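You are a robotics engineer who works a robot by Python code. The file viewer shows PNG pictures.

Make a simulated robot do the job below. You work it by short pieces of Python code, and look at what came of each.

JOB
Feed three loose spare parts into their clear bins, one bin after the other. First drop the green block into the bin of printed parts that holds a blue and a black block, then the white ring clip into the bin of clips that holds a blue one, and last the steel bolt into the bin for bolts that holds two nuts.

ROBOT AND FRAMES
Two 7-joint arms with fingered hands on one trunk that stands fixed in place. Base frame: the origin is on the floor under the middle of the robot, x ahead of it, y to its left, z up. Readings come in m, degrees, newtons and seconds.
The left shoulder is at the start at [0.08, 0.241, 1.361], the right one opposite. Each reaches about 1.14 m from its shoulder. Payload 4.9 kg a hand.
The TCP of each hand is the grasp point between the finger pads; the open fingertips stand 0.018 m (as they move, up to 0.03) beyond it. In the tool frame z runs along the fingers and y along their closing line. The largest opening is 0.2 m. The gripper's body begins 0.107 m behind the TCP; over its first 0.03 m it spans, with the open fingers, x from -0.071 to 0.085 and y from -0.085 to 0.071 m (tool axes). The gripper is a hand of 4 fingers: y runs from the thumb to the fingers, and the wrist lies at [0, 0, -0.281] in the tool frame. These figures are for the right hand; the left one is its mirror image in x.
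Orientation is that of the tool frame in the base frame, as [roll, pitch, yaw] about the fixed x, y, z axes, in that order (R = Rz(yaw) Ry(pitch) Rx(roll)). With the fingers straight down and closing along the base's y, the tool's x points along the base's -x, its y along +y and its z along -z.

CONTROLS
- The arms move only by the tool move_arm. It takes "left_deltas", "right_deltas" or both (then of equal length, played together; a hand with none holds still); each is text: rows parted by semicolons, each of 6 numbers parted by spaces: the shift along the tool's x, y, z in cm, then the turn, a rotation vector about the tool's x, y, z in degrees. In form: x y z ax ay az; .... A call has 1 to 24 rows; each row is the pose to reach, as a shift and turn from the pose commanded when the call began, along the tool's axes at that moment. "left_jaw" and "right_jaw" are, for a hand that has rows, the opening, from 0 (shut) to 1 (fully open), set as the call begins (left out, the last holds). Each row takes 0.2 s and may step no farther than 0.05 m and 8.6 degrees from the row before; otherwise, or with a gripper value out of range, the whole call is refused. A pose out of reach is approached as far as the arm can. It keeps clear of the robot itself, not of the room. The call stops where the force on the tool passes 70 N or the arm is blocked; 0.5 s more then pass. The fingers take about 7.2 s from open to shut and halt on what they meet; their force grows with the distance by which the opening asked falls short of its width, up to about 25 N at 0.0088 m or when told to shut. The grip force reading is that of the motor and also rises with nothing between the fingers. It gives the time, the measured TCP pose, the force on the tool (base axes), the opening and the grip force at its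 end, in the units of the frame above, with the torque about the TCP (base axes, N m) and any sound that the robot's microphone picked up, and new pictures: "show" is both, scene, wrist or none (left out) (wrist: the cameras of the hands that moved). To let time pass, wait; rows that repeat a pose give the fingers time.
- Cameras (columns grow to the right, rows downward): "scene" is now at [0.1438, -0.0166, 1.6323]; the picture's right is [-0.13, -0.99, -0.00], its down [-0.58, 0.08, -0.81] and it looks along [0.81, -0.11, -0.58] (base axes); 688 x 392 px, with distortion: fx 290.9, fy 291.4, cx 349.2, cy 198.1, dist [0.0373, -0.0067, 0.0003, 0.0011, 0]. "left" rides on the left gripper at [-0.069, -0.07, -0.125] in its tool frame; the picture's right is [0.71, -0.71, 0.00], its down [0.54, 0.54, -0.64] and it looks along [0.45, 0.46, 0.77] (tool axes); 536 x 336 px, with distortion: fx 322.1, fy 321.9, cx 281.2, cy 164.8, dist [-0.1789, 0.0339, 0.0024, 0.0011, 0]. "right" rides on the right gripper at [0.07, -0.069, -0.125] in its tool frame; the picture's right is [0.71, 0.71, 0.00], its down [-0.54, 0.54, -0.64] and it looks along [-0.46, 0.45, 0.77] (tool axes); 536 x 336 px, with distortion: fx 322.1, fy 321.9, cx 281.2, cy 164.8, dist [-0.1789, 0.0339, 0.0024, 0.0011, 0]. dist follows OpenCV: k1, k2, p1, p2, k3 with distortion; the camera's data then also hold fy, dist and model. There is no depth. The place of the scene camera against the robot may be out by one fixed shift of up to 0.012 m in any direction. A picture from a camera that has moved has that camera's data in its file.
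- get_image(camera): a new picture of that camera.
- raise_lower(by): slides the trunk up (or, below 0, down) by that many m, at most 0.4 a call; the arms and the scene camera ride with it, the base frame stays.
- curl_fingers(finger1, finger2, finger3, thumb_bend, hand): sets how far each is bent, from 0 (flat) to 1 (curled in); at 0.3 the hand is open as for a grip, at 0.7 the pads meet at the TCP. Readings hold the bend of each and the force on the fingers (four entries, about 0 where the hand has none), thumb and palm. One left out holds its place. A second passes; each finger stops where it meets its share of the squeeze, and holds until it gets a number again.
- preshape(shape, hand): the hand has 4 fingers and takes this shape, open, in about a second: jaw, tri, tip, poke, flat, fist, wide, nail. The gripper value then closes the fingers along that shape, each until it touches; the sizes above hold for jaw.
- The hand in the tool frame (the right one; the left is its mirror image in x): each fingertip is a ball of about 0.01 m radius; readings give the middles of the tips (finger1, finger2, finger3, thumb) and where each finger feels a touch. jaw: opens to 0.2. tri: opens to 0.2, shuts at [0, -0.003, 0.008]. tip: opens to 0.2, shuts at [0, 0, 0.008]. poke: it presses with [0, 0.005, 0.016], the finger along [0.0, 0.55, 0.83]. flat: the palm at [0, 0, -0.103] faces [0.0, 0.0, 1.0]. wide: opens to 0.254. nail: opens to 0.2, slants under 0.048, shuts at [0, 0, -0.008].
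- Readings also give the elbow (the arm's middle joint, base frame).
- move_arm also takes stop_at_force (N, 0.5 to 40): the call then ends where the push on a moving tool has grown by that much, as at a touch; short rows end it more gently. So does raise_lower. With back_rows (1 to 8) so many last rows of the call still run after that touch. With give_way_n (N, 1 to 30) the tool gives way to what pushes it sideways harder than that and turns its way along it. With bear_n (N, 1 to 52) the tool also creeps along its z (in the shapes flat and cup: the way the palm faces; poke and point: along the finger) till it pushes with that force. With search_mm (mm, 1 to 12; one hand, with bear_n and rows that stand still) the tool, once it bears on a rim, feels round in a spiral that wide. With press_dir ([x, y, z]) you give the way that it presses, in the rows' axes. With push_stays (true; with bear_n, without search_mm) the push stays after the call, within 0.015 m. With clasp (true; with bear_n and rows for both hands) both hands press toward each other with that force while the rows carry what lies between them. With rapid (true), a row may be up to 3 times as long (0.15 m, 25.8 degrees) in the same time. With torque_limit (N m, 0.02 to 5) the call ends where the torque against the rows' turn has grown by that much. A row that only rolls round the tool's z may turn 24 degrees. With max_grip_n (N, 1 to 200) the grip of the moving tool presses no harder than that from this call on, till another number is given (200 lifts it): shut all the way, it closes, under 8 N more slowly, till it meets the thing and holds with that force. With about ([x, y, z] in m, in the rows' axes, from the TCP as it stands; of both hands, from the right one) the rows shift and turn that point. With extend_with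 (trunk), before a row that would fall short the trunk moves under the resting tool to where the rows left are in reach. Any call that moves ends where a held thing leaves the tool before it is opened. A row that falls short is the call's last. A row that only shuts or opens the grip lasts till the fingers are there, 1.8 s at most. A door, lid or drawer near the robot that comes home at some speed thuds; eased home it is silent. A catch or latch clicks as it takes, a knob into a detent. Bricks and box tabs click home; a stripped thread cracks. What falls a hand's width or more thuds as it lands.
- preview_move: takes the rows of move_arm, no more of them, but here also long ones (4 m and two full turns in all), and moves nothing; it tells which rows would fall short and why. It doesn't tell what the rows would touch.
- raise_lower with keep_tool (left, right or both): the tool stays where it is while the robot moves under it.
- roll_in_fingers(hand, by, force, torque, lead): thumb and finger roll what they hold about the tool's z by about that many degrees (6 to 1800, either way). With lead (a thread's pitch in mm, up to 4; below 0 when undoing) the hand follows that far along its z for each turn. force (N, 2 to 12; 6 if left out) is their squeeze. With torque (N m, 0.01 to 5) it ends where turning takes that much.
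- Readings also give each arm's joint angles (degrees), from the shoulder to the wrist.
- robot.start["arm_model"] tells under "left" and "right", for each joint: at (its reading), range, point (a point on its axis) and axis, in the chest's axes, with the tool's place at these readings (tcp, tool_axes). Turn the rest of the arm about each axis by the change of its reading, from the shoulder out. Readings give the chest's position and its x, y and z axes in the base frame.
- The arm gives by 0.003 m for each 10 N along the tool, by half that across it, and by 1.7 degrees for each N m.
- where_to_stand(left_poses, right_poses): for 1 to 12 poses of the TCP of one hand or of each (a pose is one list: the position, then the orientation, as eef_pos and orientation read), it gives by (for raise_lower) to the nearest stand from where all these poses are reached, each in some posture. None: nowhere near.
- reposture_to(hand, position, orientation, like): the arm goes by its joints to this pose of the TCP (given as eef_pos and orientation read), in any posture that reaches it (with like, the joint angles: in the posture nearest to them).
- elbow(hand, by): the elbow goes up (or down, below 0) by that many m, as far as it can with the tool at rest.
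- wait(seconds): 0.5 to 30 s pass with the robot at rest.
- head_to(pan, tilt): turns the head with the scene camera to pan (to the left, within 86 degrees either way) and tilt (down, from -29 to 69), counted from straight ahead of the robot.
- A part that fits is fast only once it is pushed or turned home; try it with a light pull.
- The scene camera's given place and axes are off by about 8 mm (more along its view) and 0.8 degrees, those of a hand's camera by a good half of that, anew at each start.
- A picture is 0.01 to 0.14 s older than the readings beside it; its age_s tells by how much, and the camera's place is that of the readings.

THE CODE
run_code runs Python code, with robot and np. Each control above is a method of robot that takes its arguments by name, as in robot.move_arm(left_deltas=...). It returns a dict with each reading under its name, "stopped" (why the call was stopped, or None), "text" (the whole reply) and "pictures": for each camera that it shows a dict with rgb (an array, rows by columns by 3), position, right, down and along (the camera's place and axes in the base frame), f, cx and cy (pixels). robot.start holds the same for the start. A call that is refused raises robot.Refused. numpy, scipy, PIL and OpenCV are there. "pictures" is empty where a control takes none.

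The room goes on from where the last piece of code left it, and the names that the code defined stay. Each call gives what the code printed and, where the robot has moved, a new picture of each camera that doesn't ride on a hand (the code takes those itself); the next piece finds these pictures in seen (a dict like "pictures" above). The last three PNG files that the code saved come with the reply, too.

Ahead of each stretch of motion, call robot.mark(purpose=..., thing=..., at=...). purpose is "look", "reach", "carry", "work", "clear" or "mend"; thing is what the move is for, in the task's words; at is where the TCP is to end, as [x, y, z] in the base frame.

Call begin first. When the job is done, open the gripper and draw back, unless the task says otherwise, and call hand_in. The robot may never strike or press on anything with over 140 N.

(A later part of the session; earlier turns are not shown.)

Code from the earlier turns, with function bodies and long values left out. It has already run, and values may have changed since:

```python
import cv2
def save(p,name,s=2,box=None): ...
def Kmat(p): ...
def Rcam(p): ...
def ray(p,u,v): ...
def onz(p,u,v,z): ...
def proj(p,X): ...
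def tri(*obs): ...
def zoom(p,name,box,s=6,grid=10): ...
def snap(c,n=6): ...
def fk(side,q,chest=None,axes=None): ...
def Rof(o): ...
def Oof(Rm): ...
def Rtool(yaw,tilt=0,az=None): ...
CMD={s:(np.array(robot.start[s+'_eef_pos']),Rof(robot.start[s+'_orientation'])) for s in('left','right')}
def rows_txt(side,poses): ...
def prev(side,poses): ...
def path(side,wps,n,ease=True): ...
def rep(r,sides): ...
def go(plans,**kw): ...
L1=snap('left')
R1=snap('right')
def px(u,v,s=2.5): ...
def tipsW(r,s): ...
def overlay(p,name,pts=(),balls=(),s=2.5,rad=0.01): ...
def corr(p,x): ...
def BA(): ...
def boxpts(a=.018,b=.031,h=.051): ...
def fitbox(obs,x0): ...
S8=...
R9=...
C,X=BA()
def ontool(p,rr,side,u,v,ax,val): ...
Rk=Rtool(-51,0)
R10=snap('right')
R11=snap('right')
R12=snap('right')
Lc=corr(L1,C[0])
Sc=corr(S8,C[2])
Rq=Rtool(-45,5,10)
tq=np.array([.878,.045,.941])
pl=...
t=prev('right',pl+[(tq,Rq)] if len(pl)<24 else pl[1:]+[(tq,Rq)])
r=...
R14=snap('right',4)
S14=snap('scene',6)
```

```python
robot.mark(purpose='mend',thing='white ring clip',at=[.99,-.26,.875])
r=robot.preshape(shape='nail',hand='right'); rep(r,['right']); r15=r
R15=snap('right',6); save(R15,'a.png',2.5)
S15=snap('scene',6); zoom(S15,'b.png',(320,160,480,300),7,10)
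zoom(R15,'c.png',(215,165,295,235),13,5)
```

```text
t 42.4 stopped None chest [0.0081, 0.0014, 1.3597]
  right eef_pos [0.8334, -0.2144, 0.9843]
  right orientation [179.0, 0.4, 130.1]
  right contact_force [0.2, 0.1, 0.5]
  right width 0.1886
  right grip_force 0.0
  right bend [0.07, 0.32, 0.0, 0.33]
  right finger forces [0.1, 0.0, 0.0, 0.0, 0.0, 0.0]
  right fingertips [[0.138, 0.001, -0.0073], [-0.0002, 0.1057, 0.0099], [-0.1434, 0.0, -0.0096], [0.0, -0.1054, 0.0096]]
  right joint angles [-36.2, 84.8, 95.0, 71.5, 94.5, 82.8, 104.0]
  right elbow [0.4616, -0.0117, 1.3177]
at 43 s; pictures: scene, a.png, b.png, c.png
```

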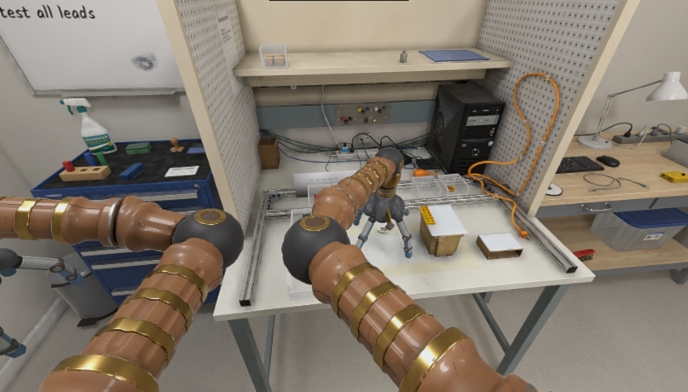

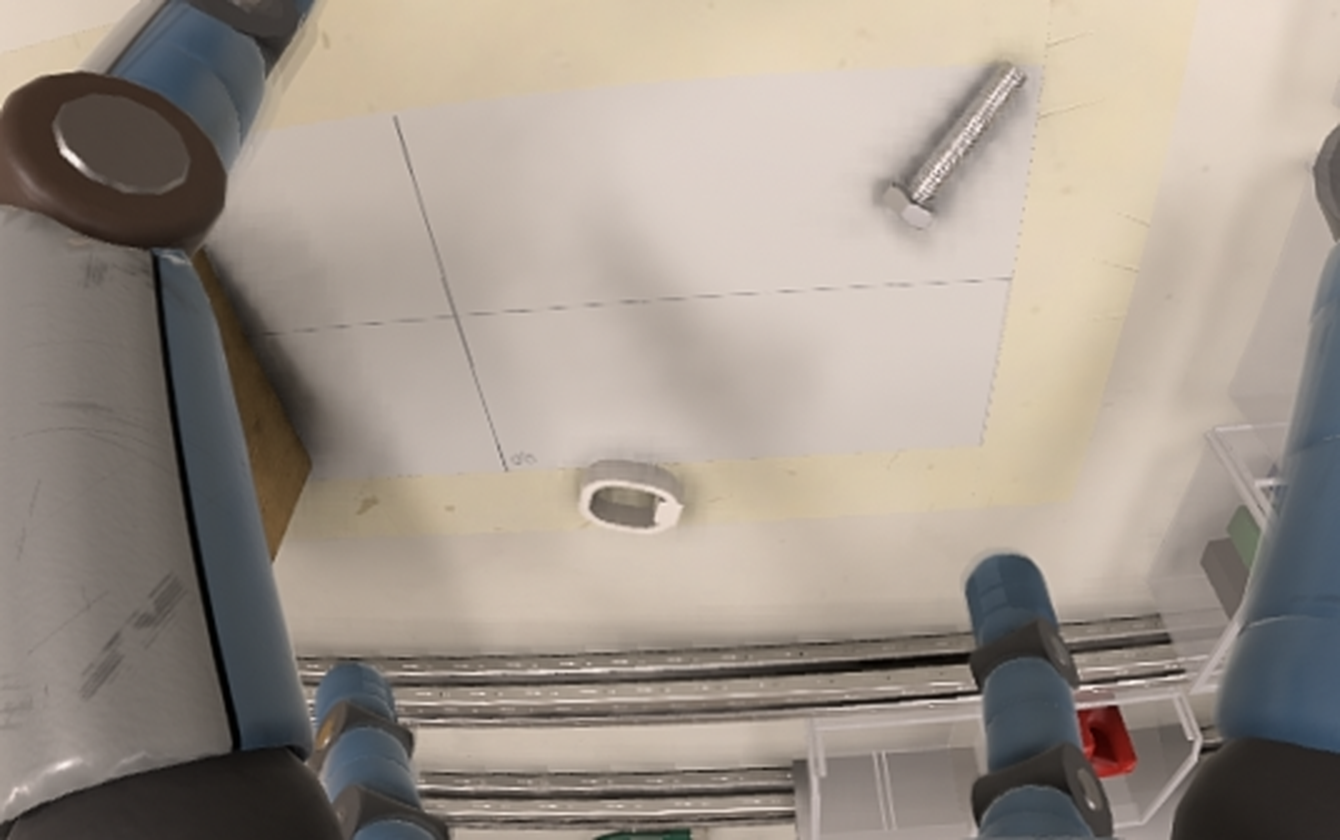

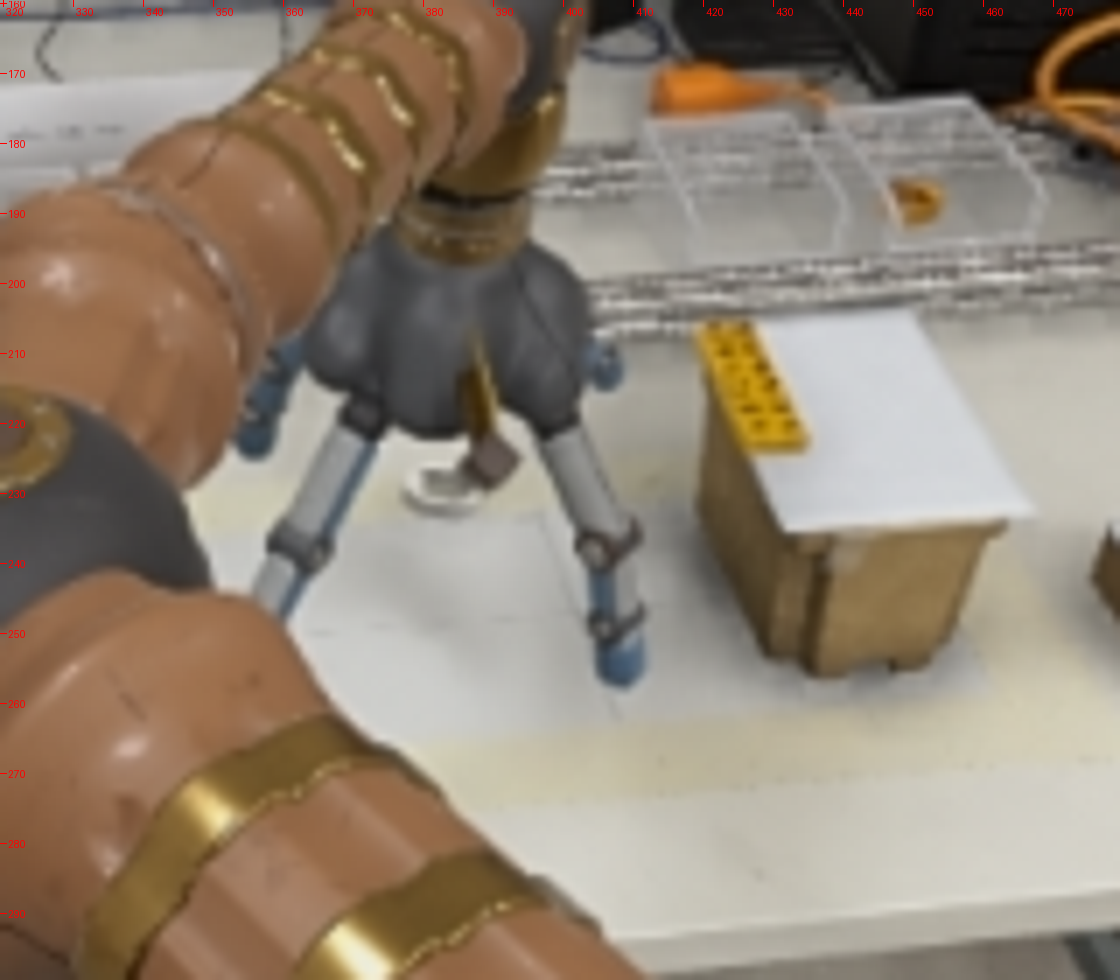

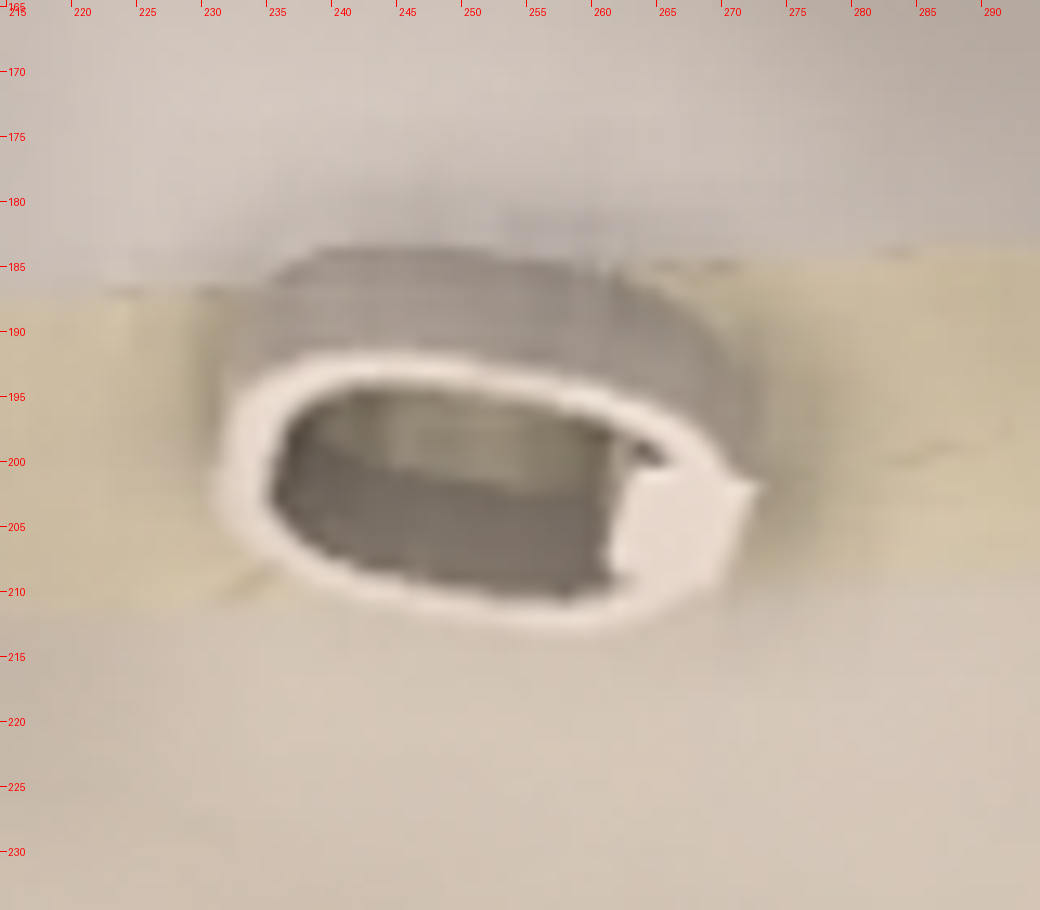

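```python
Rc=corr(R15,C[1])
print('zero',tri((Rc,*px(507,470)),(corr(R9,C[1]),*px(710,444)),(corr(R11,C[1]),*px(759,693)),(corr(R10,C[1]),*px(754,649))), onz(Rc,*px(507,470),.86))
out2=[(231,201),(232,195.5),(237,192.3),(245,191.5),(255,193),(263,195),(269,199),(273,201.7),(269.7,209.2),(264,212),(257,213.2),(248,212.3),(240,210.3),(234,207)]
for z in (.870,.872,.874):
    W2=np.array([onz(Rc,u,v,z) for u,v in out2]); print(z,cv2.minAreaRect((W2[:,:2]*1000).astype(np.float32)), cv2.fitEllipse((W2[:,:2]*1000).astype(np.float32)))
print('base',onz(Rc,245.5,183.4,.86),[onz(Rc,245,191.5,z) for z in(.870,.872,.874)])
print('bolt tip',onz(Rc,*px(1015,70),.865),'neck',onz(Rc,*px(918,195),.867),'head end',onz(Rc,*px(902,213),.868))
print('rail',onz(Rc,*px(640,655),.86))
for t in (12,14,16,18):
    print(t,prev('right',[([.95,-.25,.97],Rtool(-20,t,0)),([.988,-.26,.879],Rtool(-20,t,0))]))
```

```text
zero (array([ 0.971 , -0.3164,  0.8643]), [0.0011, 0.0012, 0.0014, 0.0007]) [ 0.9749 -0.317   0.86  ]
0.87 ((992.928955078125, -265.1200866699219), (44.643882751464844, 32.76318359375), 67.50662994384766) ((992.6953125, -264.8554992675781), (33.68539047241211, 47.42097473144531), 159.46771240234375)
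0.872 ((990.7492065429688, -264.6600646972656), (44.266517639160156, 32.48622131347656), 67.50654602050781) ((990.5175170898438, -264.3977355957031), (33.400665283203125, 47.02012634277344), 159.4676971435547)
0.874 ((988.5692749023438, -264.2000732421875), (43.88914108276367, 32.20928192138672), 67.50668334960938) ((988.3397216796875, -263.9399719238281), (33.11591339111328, 46.619266510009766), 159.46780395507812)
base [ 0.9725 -0.2687  0.86  ] [array([ 0.9747, -0.2688,  0.87  ]), array([ 0.9727, -0.2683,  0.872 ]), array([ 0.9706, -0.2678,  0.874 ])]
bolt tip [ 0.8154 -0.1213  0.865 ] neck [ 0.8556 -0.1497  0.867 ] head end [ 0.8614 -0.1549  0.868 ]
rail [ 1.1269 -0.2799  0.86  ]
12 right hand would fall short: row 2 (row 2: the arm is stretched; short by 0.013 m and 0.0 degrees; the last pose is in reach with the trunk moved by -0.05 m; with extend_with the robot looks for a place from which the rows are in reach)
right fingertips at the last pose, as now bent (base frame): [[0.855, -0.211, 0.86], [1.025, -0.157, 0.877], [1.118, -0.308, 0.918], [0.953, -0.361, 0.861]]
14 every row is in reach
right fingertips at the last pose, as now bent (base frame): [[0.855, -0.211, 0.855], [1.025, -0.157, 0.878], [1.117, -0.308, 0.922], [0.954, -0.361, 0.86]]
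16 every row is in reach
right fingertips at the last pose, as now bent (base frame): [[0.856, -0.211, 0.851], [1.025, -0.157, 0.88], [1.115, -0.308, 0.927], [0.954, -0.361, 0.859]]
18 every row is in reach
right fingertips at the last pose, as now bent (base frame): [[0.857, -0.211, 0.846], [1.025, -0.157, 0.881], [1.113, -0.308, 0.931], [0.955, -0.361, 0.858]]
at 43 s; pictures: scene
```

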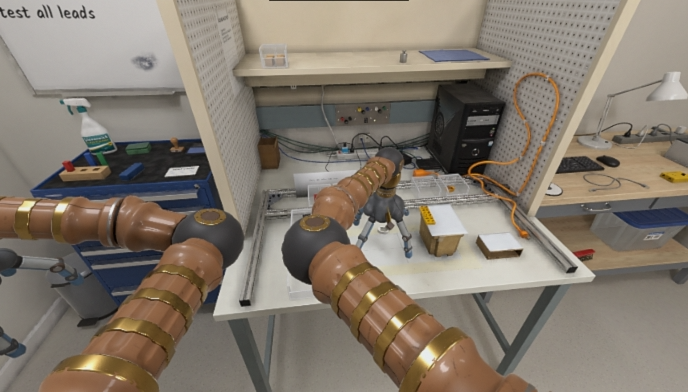

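```python
hole=np.array([.9885,-.2642])-0.0045*np.array([np.cos(np.radians(68)),np.sin(np.radians(68))])
robot.mark(purpose='mend',thing='white ring clip',at=[.90,-.227,.885])
r=robot.curl_fingers(finger3=0.34,hand='right'); rep(r,['right'])
f3=np.array(r['right_fingertips'][2])
Rh=Rtool(-25); th=np.r_[hole-(Rh@f3)[:2],.908]; print(th)
pl=path('right',[(th+[-.012,0,.025],Rtool(-29)),(th,Rh)],11)
t=prev('right',pl+[(th-[0,0,.025],Rh)]); print(t)
if t.startswith('every') and abs(f3[0]+.1)<.015:
    r=go({'right':pl}); r16=r
    W2=np.array([onz(corr(R15,C[1]),u,v,.873) for u,v in out2])
    R16=snap('right',4); overlay(corr(R16,C[1]),'a.png',pts=W2,balls=tipsW(r,'right')[1:3]); print(tipsW(r,'right'))
```

```text
t 43.9 stopped None chest [0.0081, 0.0014, 1.3597]
  right eef_pos [0.8334, -0.2144, 0.9842]
  right orientation [179.0, 0.4, 130.1]
  right contact_force [0.2, -0.7, 0.8]
  right width 0.1646
  right grip_force 0.1
  right bend [0.0, 0.3, 0.18, 0.3]
  right finger forces [0.0, 0.0, 0.0, 0.1, 0.0, 0.0]
  right fingertips [[0.1411, -0.0001, -0.0096], [0.0001, 0.1092, 0.0076], [-0.1267, 0.0006, 0.0], [0.0002, -0.1101, 0.0077]]
  right joint angles [-36.2, 84.8, 95.0, 71.5, 94.5, 82.8, 104.0]
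  right elbow [0.4616, -0.0117, 1.3177]
  extra left_mean force [0.14, 0.06, -0.08]
  extra right_mean force [0.01, -0.06, -0.08]
[ 0.8717 -0.2154  0.908 ]
every row is in reach
right fingertips at the last pose, as now bent (base frame): [[0.743, -0.155, 0.891], [0.917, -0.116, 0.874], [0.986, -0.268, 0.882], [0.825, -0.314, 0.874]]
at 44 s; pictures: scene
```

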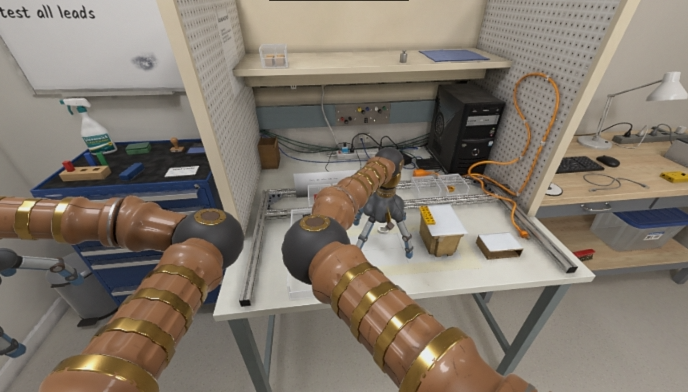

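```python
f3=np.array([-.0995,0,.009]); th=np.r_[hole-(Rh@f3)[:2],.906]
pl=path('right',[(th+[-.012,0,.025],Rtool(-29)),(th,Rh)],11)
t=prev('right',pl+[(th-[0,0,.025],Rh)]); print(t)
if t.startswith('every'):
    r=go({'right':pl}); r16=r
    W2=np.array([onz(corr(R15,C[1]),u,v,.873) for u,v in out2])
    R16=snap('right',4); overlay(corr(R16,C[1]),'a.png',pts=W2,balls=tipsW(r,'right')[1:3]); print(tipsW(r,'right'))
    zoom(R16,'b.png',(140,160,230,250),10,5)
```

```text
every row is in reach
right fingertips at the last pose, as now bent (base frame): [[0.768, -0.166, 0.889], [0.942, -0.127, 0.872], [1.011, -0.279, 0.88], [0.85, -0.325, 0.872]]
t 46.5 stopped None chest [0.0086, 0.0009, 1.3597]
  right eef_pos [0.8968, -0.2254, 0.9053]
  right orientation [-179.7, -0.1, 155.0]
  right contact_force [0.8, -0.1, -0.3]
  right width 0.1646
  right grip_force 0.2
  right bend [0.0, 0.3, 0.26, 0.3]
  right finger forces [0.0, 0.0, 0.0, 0.0, 0.1, 0.0]
  right fingertips [[0.1411, -0.0001, -0.0096], [0.0001, 0.1092, 0.0076], [-0.1151, -0.0003, 0.0064], [0.0002, -0.1101, 0.0077]]
  right joint angles [-22.6, 79.2, 94.9, 44.0, 94.0, 78.7, 92.8]
  right elbow [0.5031, -0.1092, 1.2703]
  extra right joints allow a turn about the tool's z of [70.0, -260.0]
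[[ 0.7689 -0.1658  0.9151]
 [ 0.9428 -0.1264  0.8971]
 [ 1.001  -0.2743  0.8987]
 [ 0.8501 -0.3251  0.8982]]
at 46 s; pictures: scene, a.png, b.png
```

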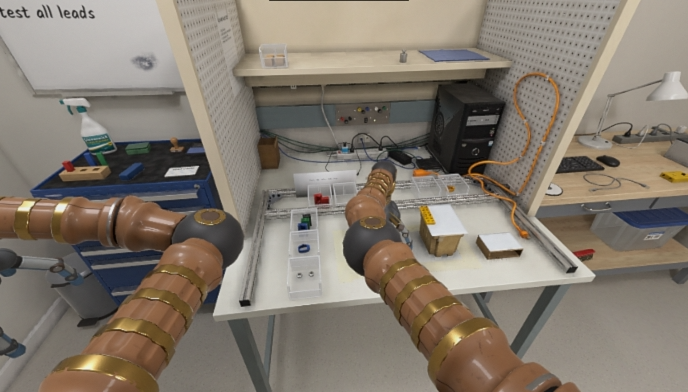

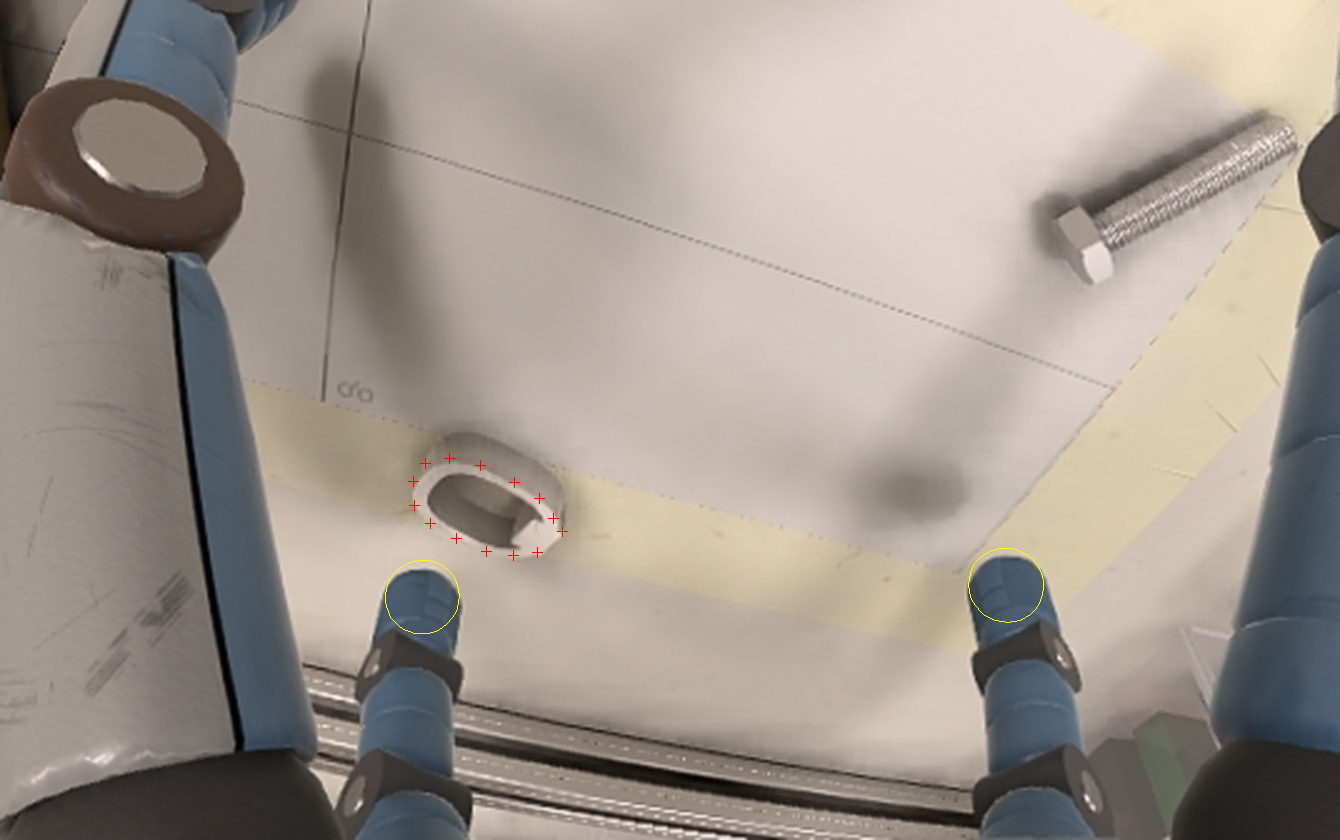

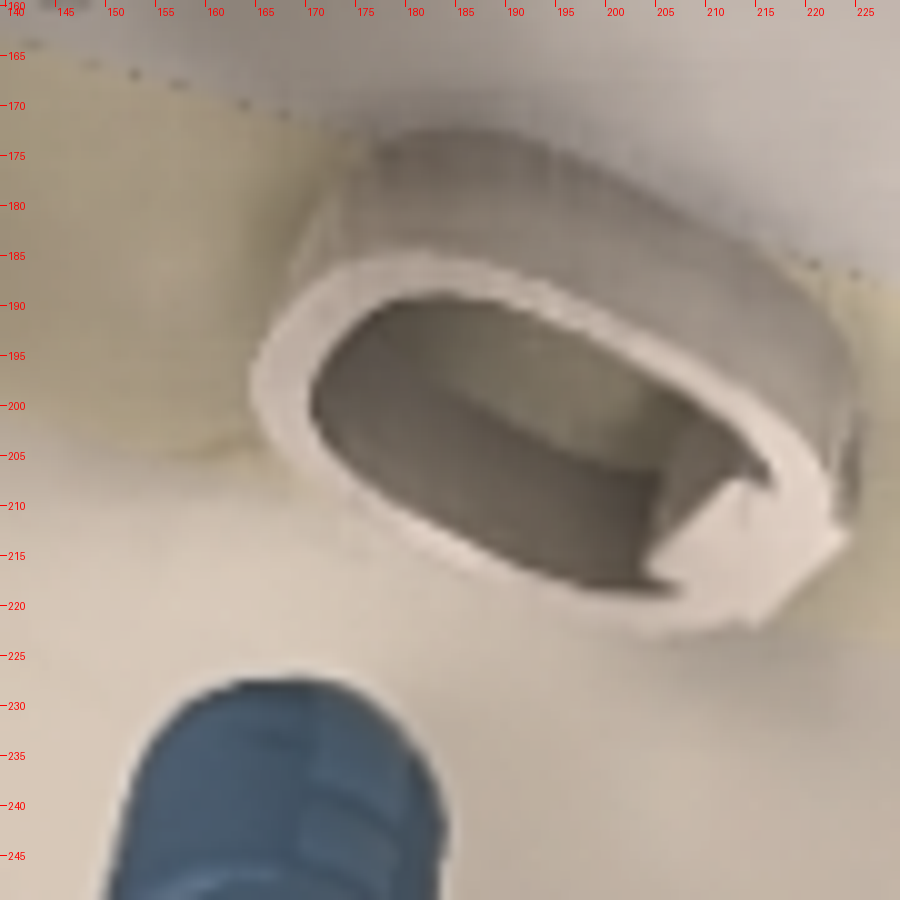

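```python
Rb=snap('right',3); print('finger moved?',np.abs(Rb['rgb'][220:260,140:200].astype(float)-R16['rgb'][220:260,140:200]).mean())
Rc=corr(R16,C[1]); inner=np.array([onz(Rc,u,v-2.5,.873) for u,v in [(170.5,199),(174,192),(182,188.5),(192,190.5),(203,195.5),(213,202),(213,207),(203.5,216),(198,218),(187,214),(175,206.5)]])
print(cv2.minAreaRect((inner[:,:2]*1000).astype(np.float32)),hole)
T=tipsW(r16,'right'); sh=np.r_[hole-T[2,:2],0]; p0=CMD['right'][0]
pl=path('right',[(p0+sh+[0,0,-.010],Rh),(p0+sh+[0,0,-.0225],Rh)],8)
r=go({'right':pl},stop_at_force=2.5); r17=r
R17=snap('right',3); overlay(corr(R17,C[1]),'a.png',pts=W2); print(tipsW(r,'right'))
```

```text
finger moved? 1.1805555555555556
((986.4024047851562, -266.4747009277344), (28.999563217163086, 24.82354736328125), 68.9482421875) [ 0.9868 -0.2684]
resync right [ 0.8825 -0.2204  0.8835]
t 48.8 stopped stopped in row 8 (right hand): the force on the tool changed by as much as was asked; the commanded pose now lies on the row's line, as far along as the tool got chest [0.0084, 0.0011, 1.3597]
  right eef_pos [0.8816, -0.22, 0.8859]
  right orientation [-179.8, 0.0, 155.0]
  right contact_force [-0.5, -0.5, 0.0]
  right width 0.1646
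  right grip_force 0.0
  right bend [0.0, 0.3, 0.27, 0.3]
  right finger forces [0.0, 0.0, 0.1, 0.0, 0.0, 0.0]
  right fingertips [[0.1411, -0.0001, -0.0096], [0.0001, 0.1092, 0.0076], [-0.1151, -0.0003, 0.0064], [0.0002, -0.1101, 0.0077]]
  right joint angles [-25.4, 78.0, 96.1, 48.7, 95.1, 77.3, 90.5]
  right elbow [0.4919, -0.0897, 1.2669]
  extra right joints allow a turn about the tool's z of [80.0, -260.0]
  extra stopped in row 8 (right hand) the force on the tool changed by as much as was asked; the commanded pose now lies on the row's line, as far along as the tool got
[[ 0.7537 -0.1604  0.8955]
 [ 0.9276 -0.121   0.8779]
 [ 0.9858 -0.2689  0.8795]
 [ 0.8349 -0.3197  0.8786]]
at 49 s; pictures: scene, a.png
```

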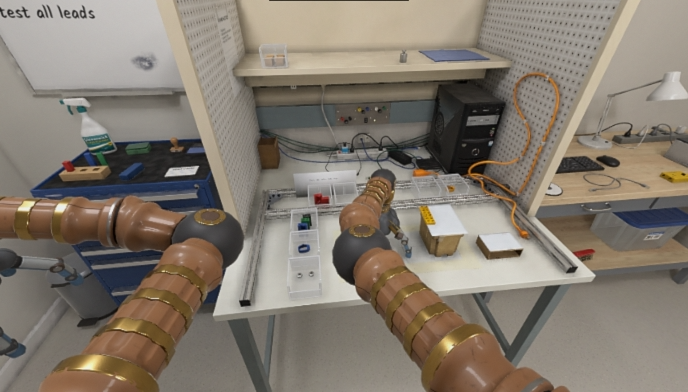

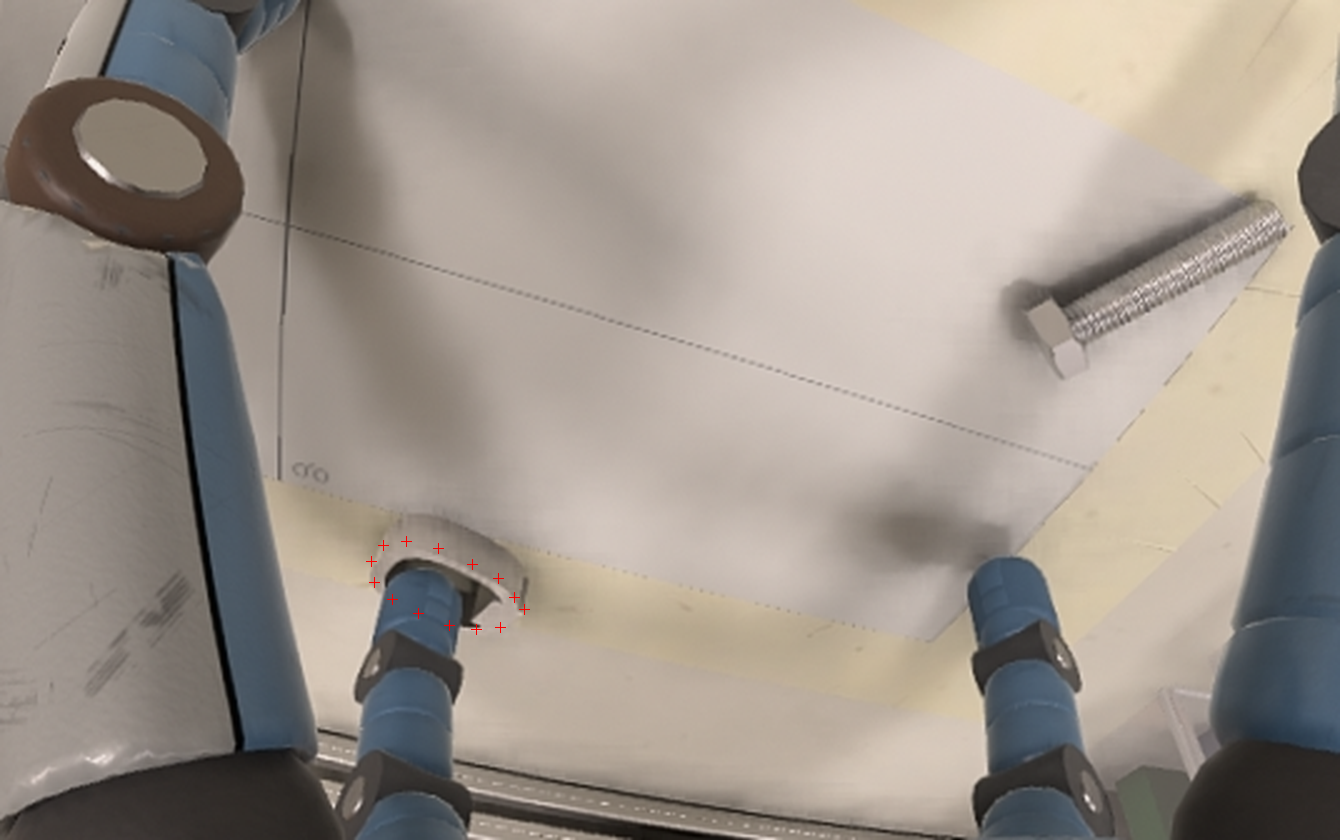

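```python
p0=CMD['right'][0]
pl=[(p0+[-.002,.0006,-.0003],Rh),(p0+[-.0045,.001,-.002],Rh),(p0+[-.008,.001,-.0035],Rh)]
for s in np.linspace(0,1,15)[1:]:
    e=s if s<.85 else s
    pl.append((p0+[-.008-.077*e,.001+.021*e**1.5,-.0035],Rh))
t=prev('right',pl); print(t)
robot.mark(purpose='mend',thing='white ring clip',at=pl[-1][0].tolist())
r=go({'right':pl},stop_at_force=6); r18=r
R18=snap('right',3); save(R18,'a.png',2.5); print(tipsW(r,'right'))
```

```text
every row is in reach
right fingertips at the last pose, as now bent (base frame): [[0.669, -0.139, 0.891], [0.843, -0.099, 0.875], [0.901, -0.246, 0.876], [0.75, -0.298, 0.874]]
t 53.0 stopped None chest [0.0078, 0.0016, 1.3597]
  right eef_pos [0.7956, -0.1977, 0.8843]
  right orientation [179.8, -0.1, 155.0]
  right contact_force [0.6, -0.2, -0.4]
  right width 0.1646
  right grip_force 0.0
  right bend [0.0, 0.3, 0.26, 0.3]
  right finger forces [0.0, 0.0, 0.1, 0.0, 0.0, 0.0]
  right fingertips [[0.1411, -0.0001, -0.0096], [0.0001, 0.1092, 0.0076], [-0.116, 0.0004, 0.0053], [0.0002, -0.1101, 0.0077]]
  right joint angles [-39.4, 78.6, 100.3, 73.9, 98.8, 77.1, 78.4]
  right elbow [0.4427, 0.0066, 1.2663]
  extra right joints allow a turn about the tool's z of [90.0, -260.0]
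[[ 0.6677 -0.1382  0.8941]
 [ 0.8417 -0.0987  0.8771]
 [ 0.9009 -0.2463  0.8788]
 [ 0.7489 -0.2974  0.8762]]
at 53 s; pictures: scene, a.png
```

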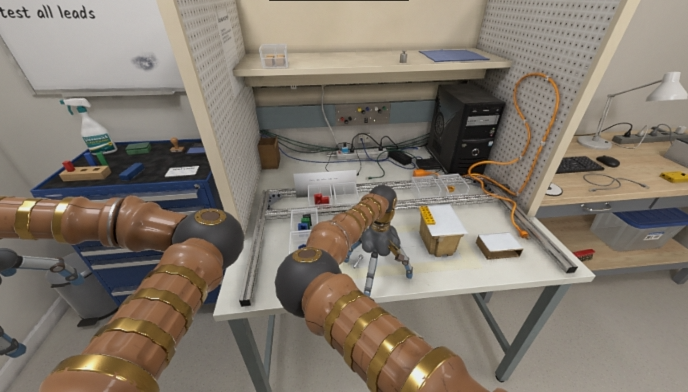

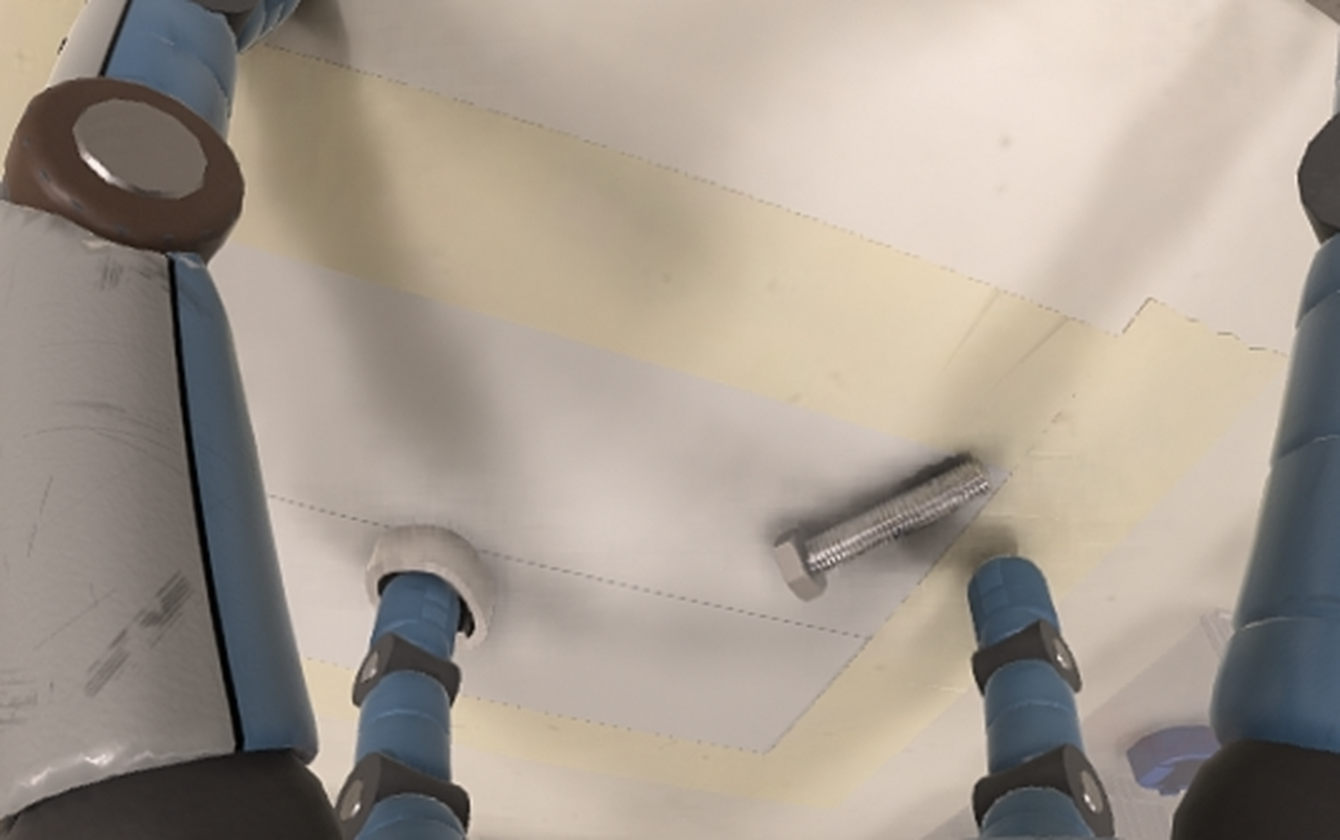

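```python
p0=CMD['right'][0]
pl=[(p0+[.001,0,.006],Rh),(p0+[.002,0,.016],Rh)]
sv=CMD['right']; CMD['right']=pl[-1]
pl+=path('right',[(p0+[.015,-.005,.04],Rtool(-20)),([.87,-.233,.935],Rtool(10)),([.903,-.243,.92],Rtool(25))],21,ease=False); CMD['right']=sv
t=prev('right',pl+[([.91,-.243,.872],Rtool(30))]); print(t)
if t.startswith('every'):
    robot.mark(purpose='mend',thing='white ring clip',at=[.908,-.243,.878])
    r=go({'right':pl},right_jaw=0.235); r19=r
    R19=snap('right',4); overlay(corr(R19,C[1]),'a.png',balls=tipsW(r,'right')[[1,3]]); print(tipsW(r,'right'))
    zoom(R19,'b.png',(230,70,340,160),9,5)
```

```text
every row is in reach
right fingertips at the last pose, as now bent (base frame): [[0.788, -0.313, 0.88], [0.856, -0.148, 0.864], [1.011, -0.184, 0.866], [0.965, -0.338, 0.864]]
t 58.3 stopped None chest [0.0085, 0.0009, 1.3597]
  right eef_pos [0.904, -0.2422, 0.9196]
  right orientation [179.7, 0.1, -155.0]
  right contact_force [-0.2, -0.7, 0.5]
  right width 0.048
  right grip_force 0.1
  right bend [0.0, 0.66, 0.0, 0.55]
  right finger forces [0.0, 0.0, 0.0, 0.1, 0.0, 0.1]
  right fingertips [[0.1456, -0.0001, -0.012], [0.0, 0.0335, -0.0085], [-0.147, 0.0, -0.0134], [-0.0003, -0.0336, -0.0089]]
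  right joint angles [-20.6, 80.2, 94.5, 42.8, 93.9, 79.6, 42.0]
  right elbow [0.5049, -0.1261, 1.2784]
  extra right joints allow a turn about the tool's z of [120.0, -210.0]
[[ 0.7721 -0.3039  0.9313]
 [ 0.8898 -0.2119  0.9283]
 [ 1.0372 -0.1801  0.9333]
 [ 0.9185 -0.2726  0.9283]]
at 58 s; pictures: scene, a.png, b.png
```

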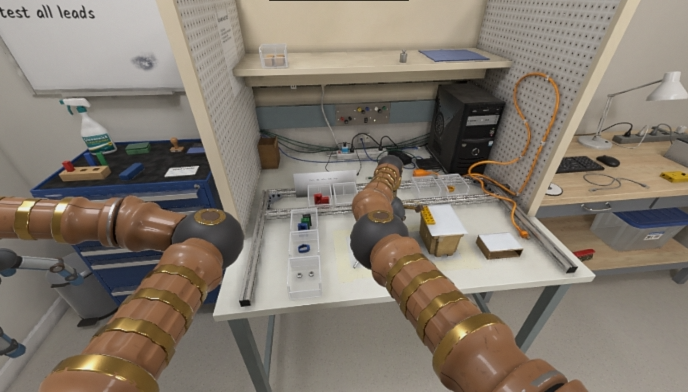

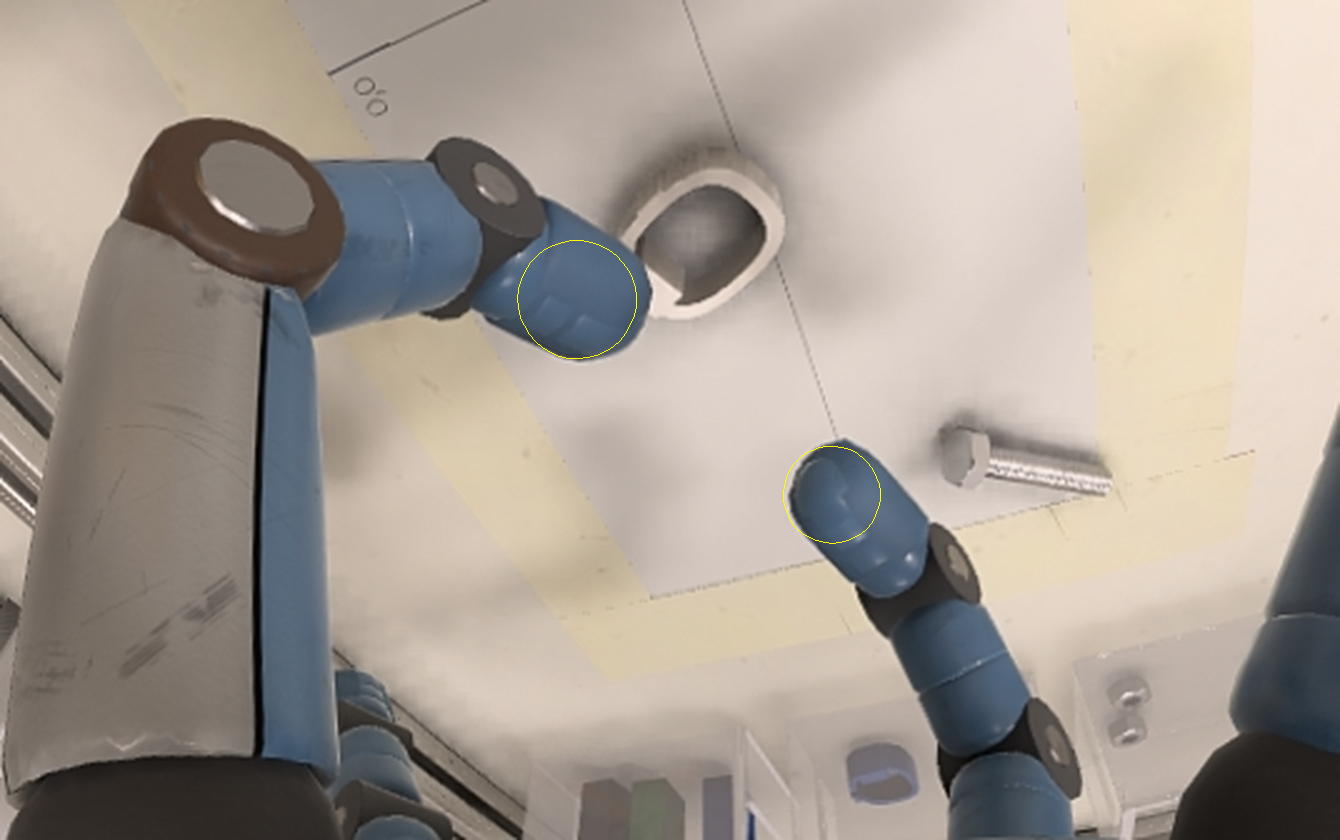

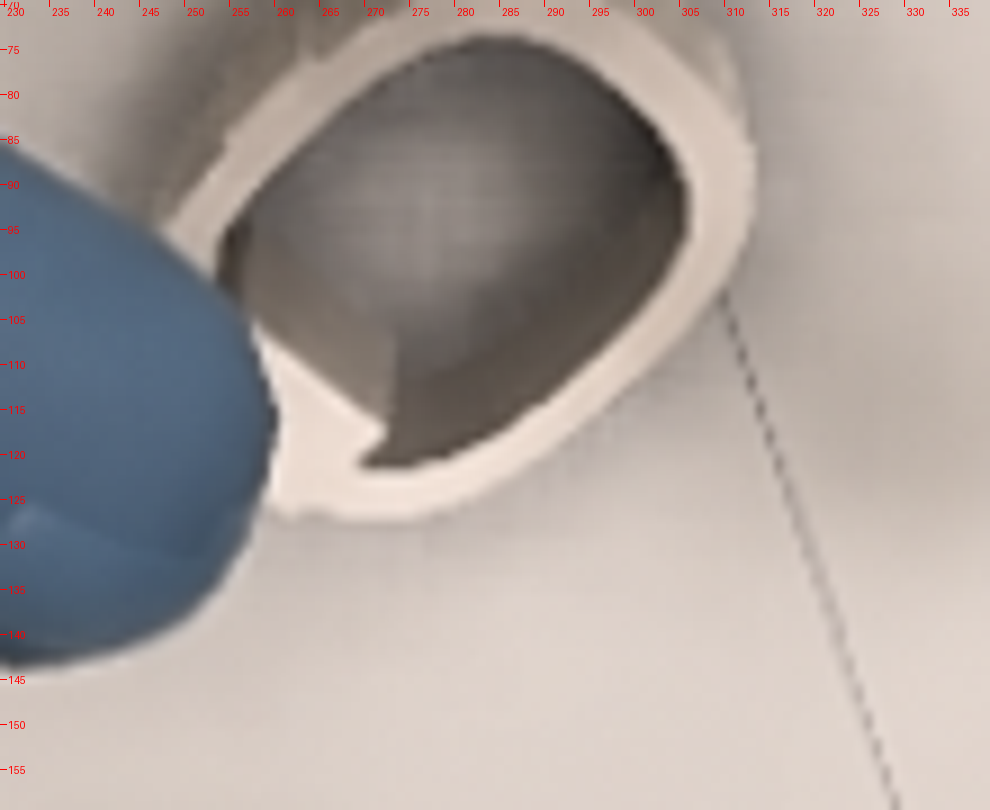

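```python
Rc=corr(R19,C[1])
out3=[(247.5,94.5),(254.5,85.5),(265,76.5),(274,70),(283,67),(292,68),(301,72.5),(309,80),(313.3,88),(312.5,97),(306,106),(297,114.5),(287,122.5),(274,127.3),(261,127.3)]
W3=np.array([onz(Rc,u,v,.873) for u,v in out3]); print(cv2.minAreaRect((W3[:,:2]*1000).astype(np.float32)), cv2.fitEllipse((W3[:,:2]*1000).astype(np.float32)))
d=onz(Rc,258,106.5,.873)-onz(Rc,272.5,117.3,.873); print('block face dir',np.degrees(np.arctan2(d[1],d[0])))
for a in (22,25,28):
    e=np.array([np.cos(np.radians(a)),np.sin(np.radians(a))]); n=np.array([-e[1],e[0]]); A=W3[:,:2]@e; B=W3[:,:2]@n
    print(a,np.ptp(A),np.ptp(B),(A.max()+A.min())/2*e+(B.max()+B.min())/2*n)
print('zero',onz(Rc,*px(330,73),.86), CMD['right'][0])
```

```text
((907.5441284179688, -246.43849182128906), (43.47531509399414, 31.767841339111328), 23.929983139038086) ((907.63671875, -246.2630615234375), (33.18272399902344, 46.86052703857422), 114.78443908691406)
block face dir -61.809034931138996
22 0.043328692876930086 0.031896150306804816 [ 0.9073 -0.2463]
25 0.04353535539241693 0.03184476957437832 [ 0.9076 -0.2464]
28 0.043891883494352246 0.03200113632401025 [ 0.9078 -0.2464]
zero [ 0.9733 -0.3151  0.86  ] [ 0.903 -0.243  0.92 ]
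at 58 s; pictures: none, as the robot has not moved
```

```python
Rn=Rtool(25); xy=np.array([.9073,-.2468])
pl=path('right',[(np.r_[xy,.89],Rn),(np.r_[xy,.869],Rn)],7,ease=False)+[(np.r_[xy,z],Rn) for z in (.866,.864,.8625,.861,.8598,.8586,.8575)]
t=prev('right',pl); print(t)
robot.mark(purpose='mend',thing='white ring clip',at=[.9076,-.2464,.862])
r=go({'right':pl},right_jaw=0.215,stop_at_force=3); r20=r
R20=snap('right',4); overlay(corr(R20,C[1]),'a.png',pts=W3,balls=tipsW(r,'right')[[1,3]]); print(tipsW(r,'right'))
```

```text
every row is in reach
right fingertips at the last pose, as now bent (base frame): [[0.775, -0.308, 0.87], [0.894, -0.217, 0.865], [1.04, -0.184, 0.871], [0.922, -0.276, 0.865]]
resync right [ 0.9073 -0.2468  0.8575]
t 62.0 stopped stopped in row 13 (right hand): the force on the tool changed by as much as was asked; the commanded pose now lies on the row's line, as far along as the tool got chest [0.008, 0.0016, 1.3593]
  right eef_pos [0.9104, -0.2467, 0.8622]
  right orientation [179.7, 0.2, -155.0]
  right contact_force [-0.5, 0.4, 1.3]
  right width 0.043
  right grip_force 0.0
  right bend [0.0, 0.67, 0.0, 0.56]
  right finger forces [0.0, 0.6, 0.1, 0.0, 1.3, 0.0]
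  right fingertips [[0.1456, -0.0001, -0.012], [0.0003, 0.0306, -0.0082], [-0.147, 0.0, -0.0134], [0.0003, -0.0308, -0.0085]]
  right joint angles [-14.9, 76.2, 94.6, 31.2, 93.8, 75.6, 47.6]
  right elbow [0.5109, -0.1712, 1.25]
  extra right_touch [None, [0.0014, 0.0272, 0.0014], None, [0.0001, -0.0309, 0.0008]]
  extra right joints allow a turn about the tool's z of [120.0, -220.0]
  extra stopped in row 13 (right hand) the force on the tool changed by as much as was asked; the commanded pose now lies on the row's line, as far along as the tool got
[[ 0.7785 -0.3084  0.8737]
 [ 0.8972 -0.2191  0.8706]
 [ 1.0436 -0.1847  0.8761]
 [ 0.9231 -0.2748  0.8705]]
at 62 s; pictures: scene, a.png
```

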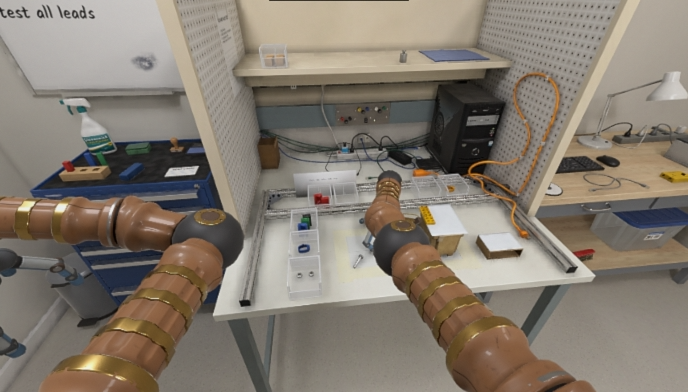

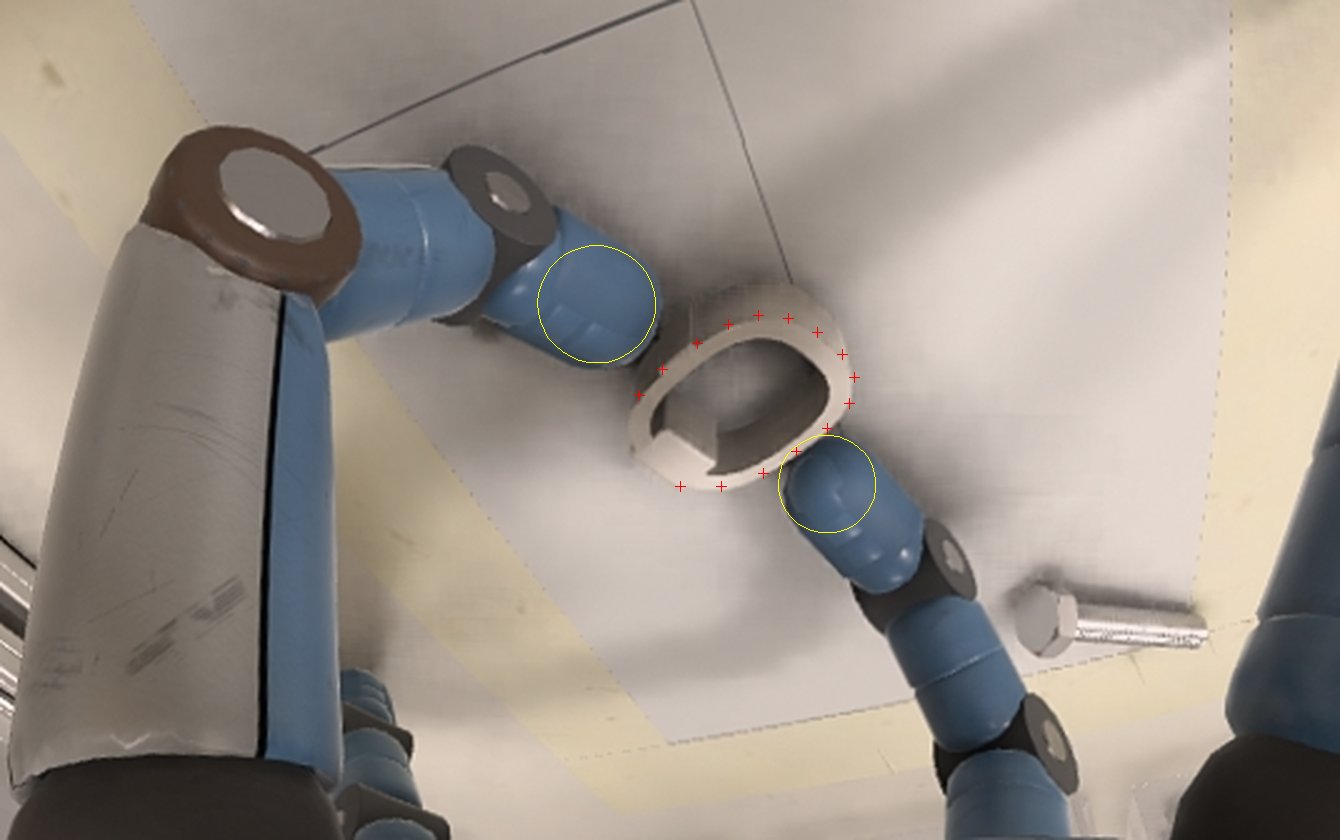

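```python
r=go({'right':[CMD['right']]},right_jaw=0.0,max_grip_n=5,bear_n=3); r21=r
R21=snap('right',3); save(R21,'a.png',2.5)
```

```text
resync right [ 0.9104 -0.2467  0.8622]
t 63.3 stopped None chest [0.0079, 0.0016, 1.3593]
  right eef_pos [0.9102, -0.2469, 0.8609]
  right orientation [179.7, 0.0, -155.0]
  right contact_force [-0.7, -0.8, 4.6]
  right width 0.0293
  right grip_force 5.2
  right bend [0.03, 0.71, 0.1, 0.59]
  right finger forces [2.1, 3.3, 1.7, 0.1, 3.2, 0.0]
  right fingertips [[0.1388, -0.0006, -0.0065], [-0.0004, 0.0237, -0.0078], [-0.138, 0.0005, -0.0067], [-0.0003, -0.0241, -0.0078]]
  right joint angles [-14.7, 76.2, 94.6, 31.0, 93.7, 75.7, 47.7]
  right elbow [0.5112, -0.1724, 1.25]
  extra right_touch [[0.1388, -0.0006, 0.0011], [0.0017, 0.0161, -0.0073], [-0.1389, -0.0003, 0.002], [0.0013, -0.017, -0.0073]]
  extra right joints allow a turn about the tool's z of [120.0, -220.0]
at 63 s; pictures: scene, a.png
```

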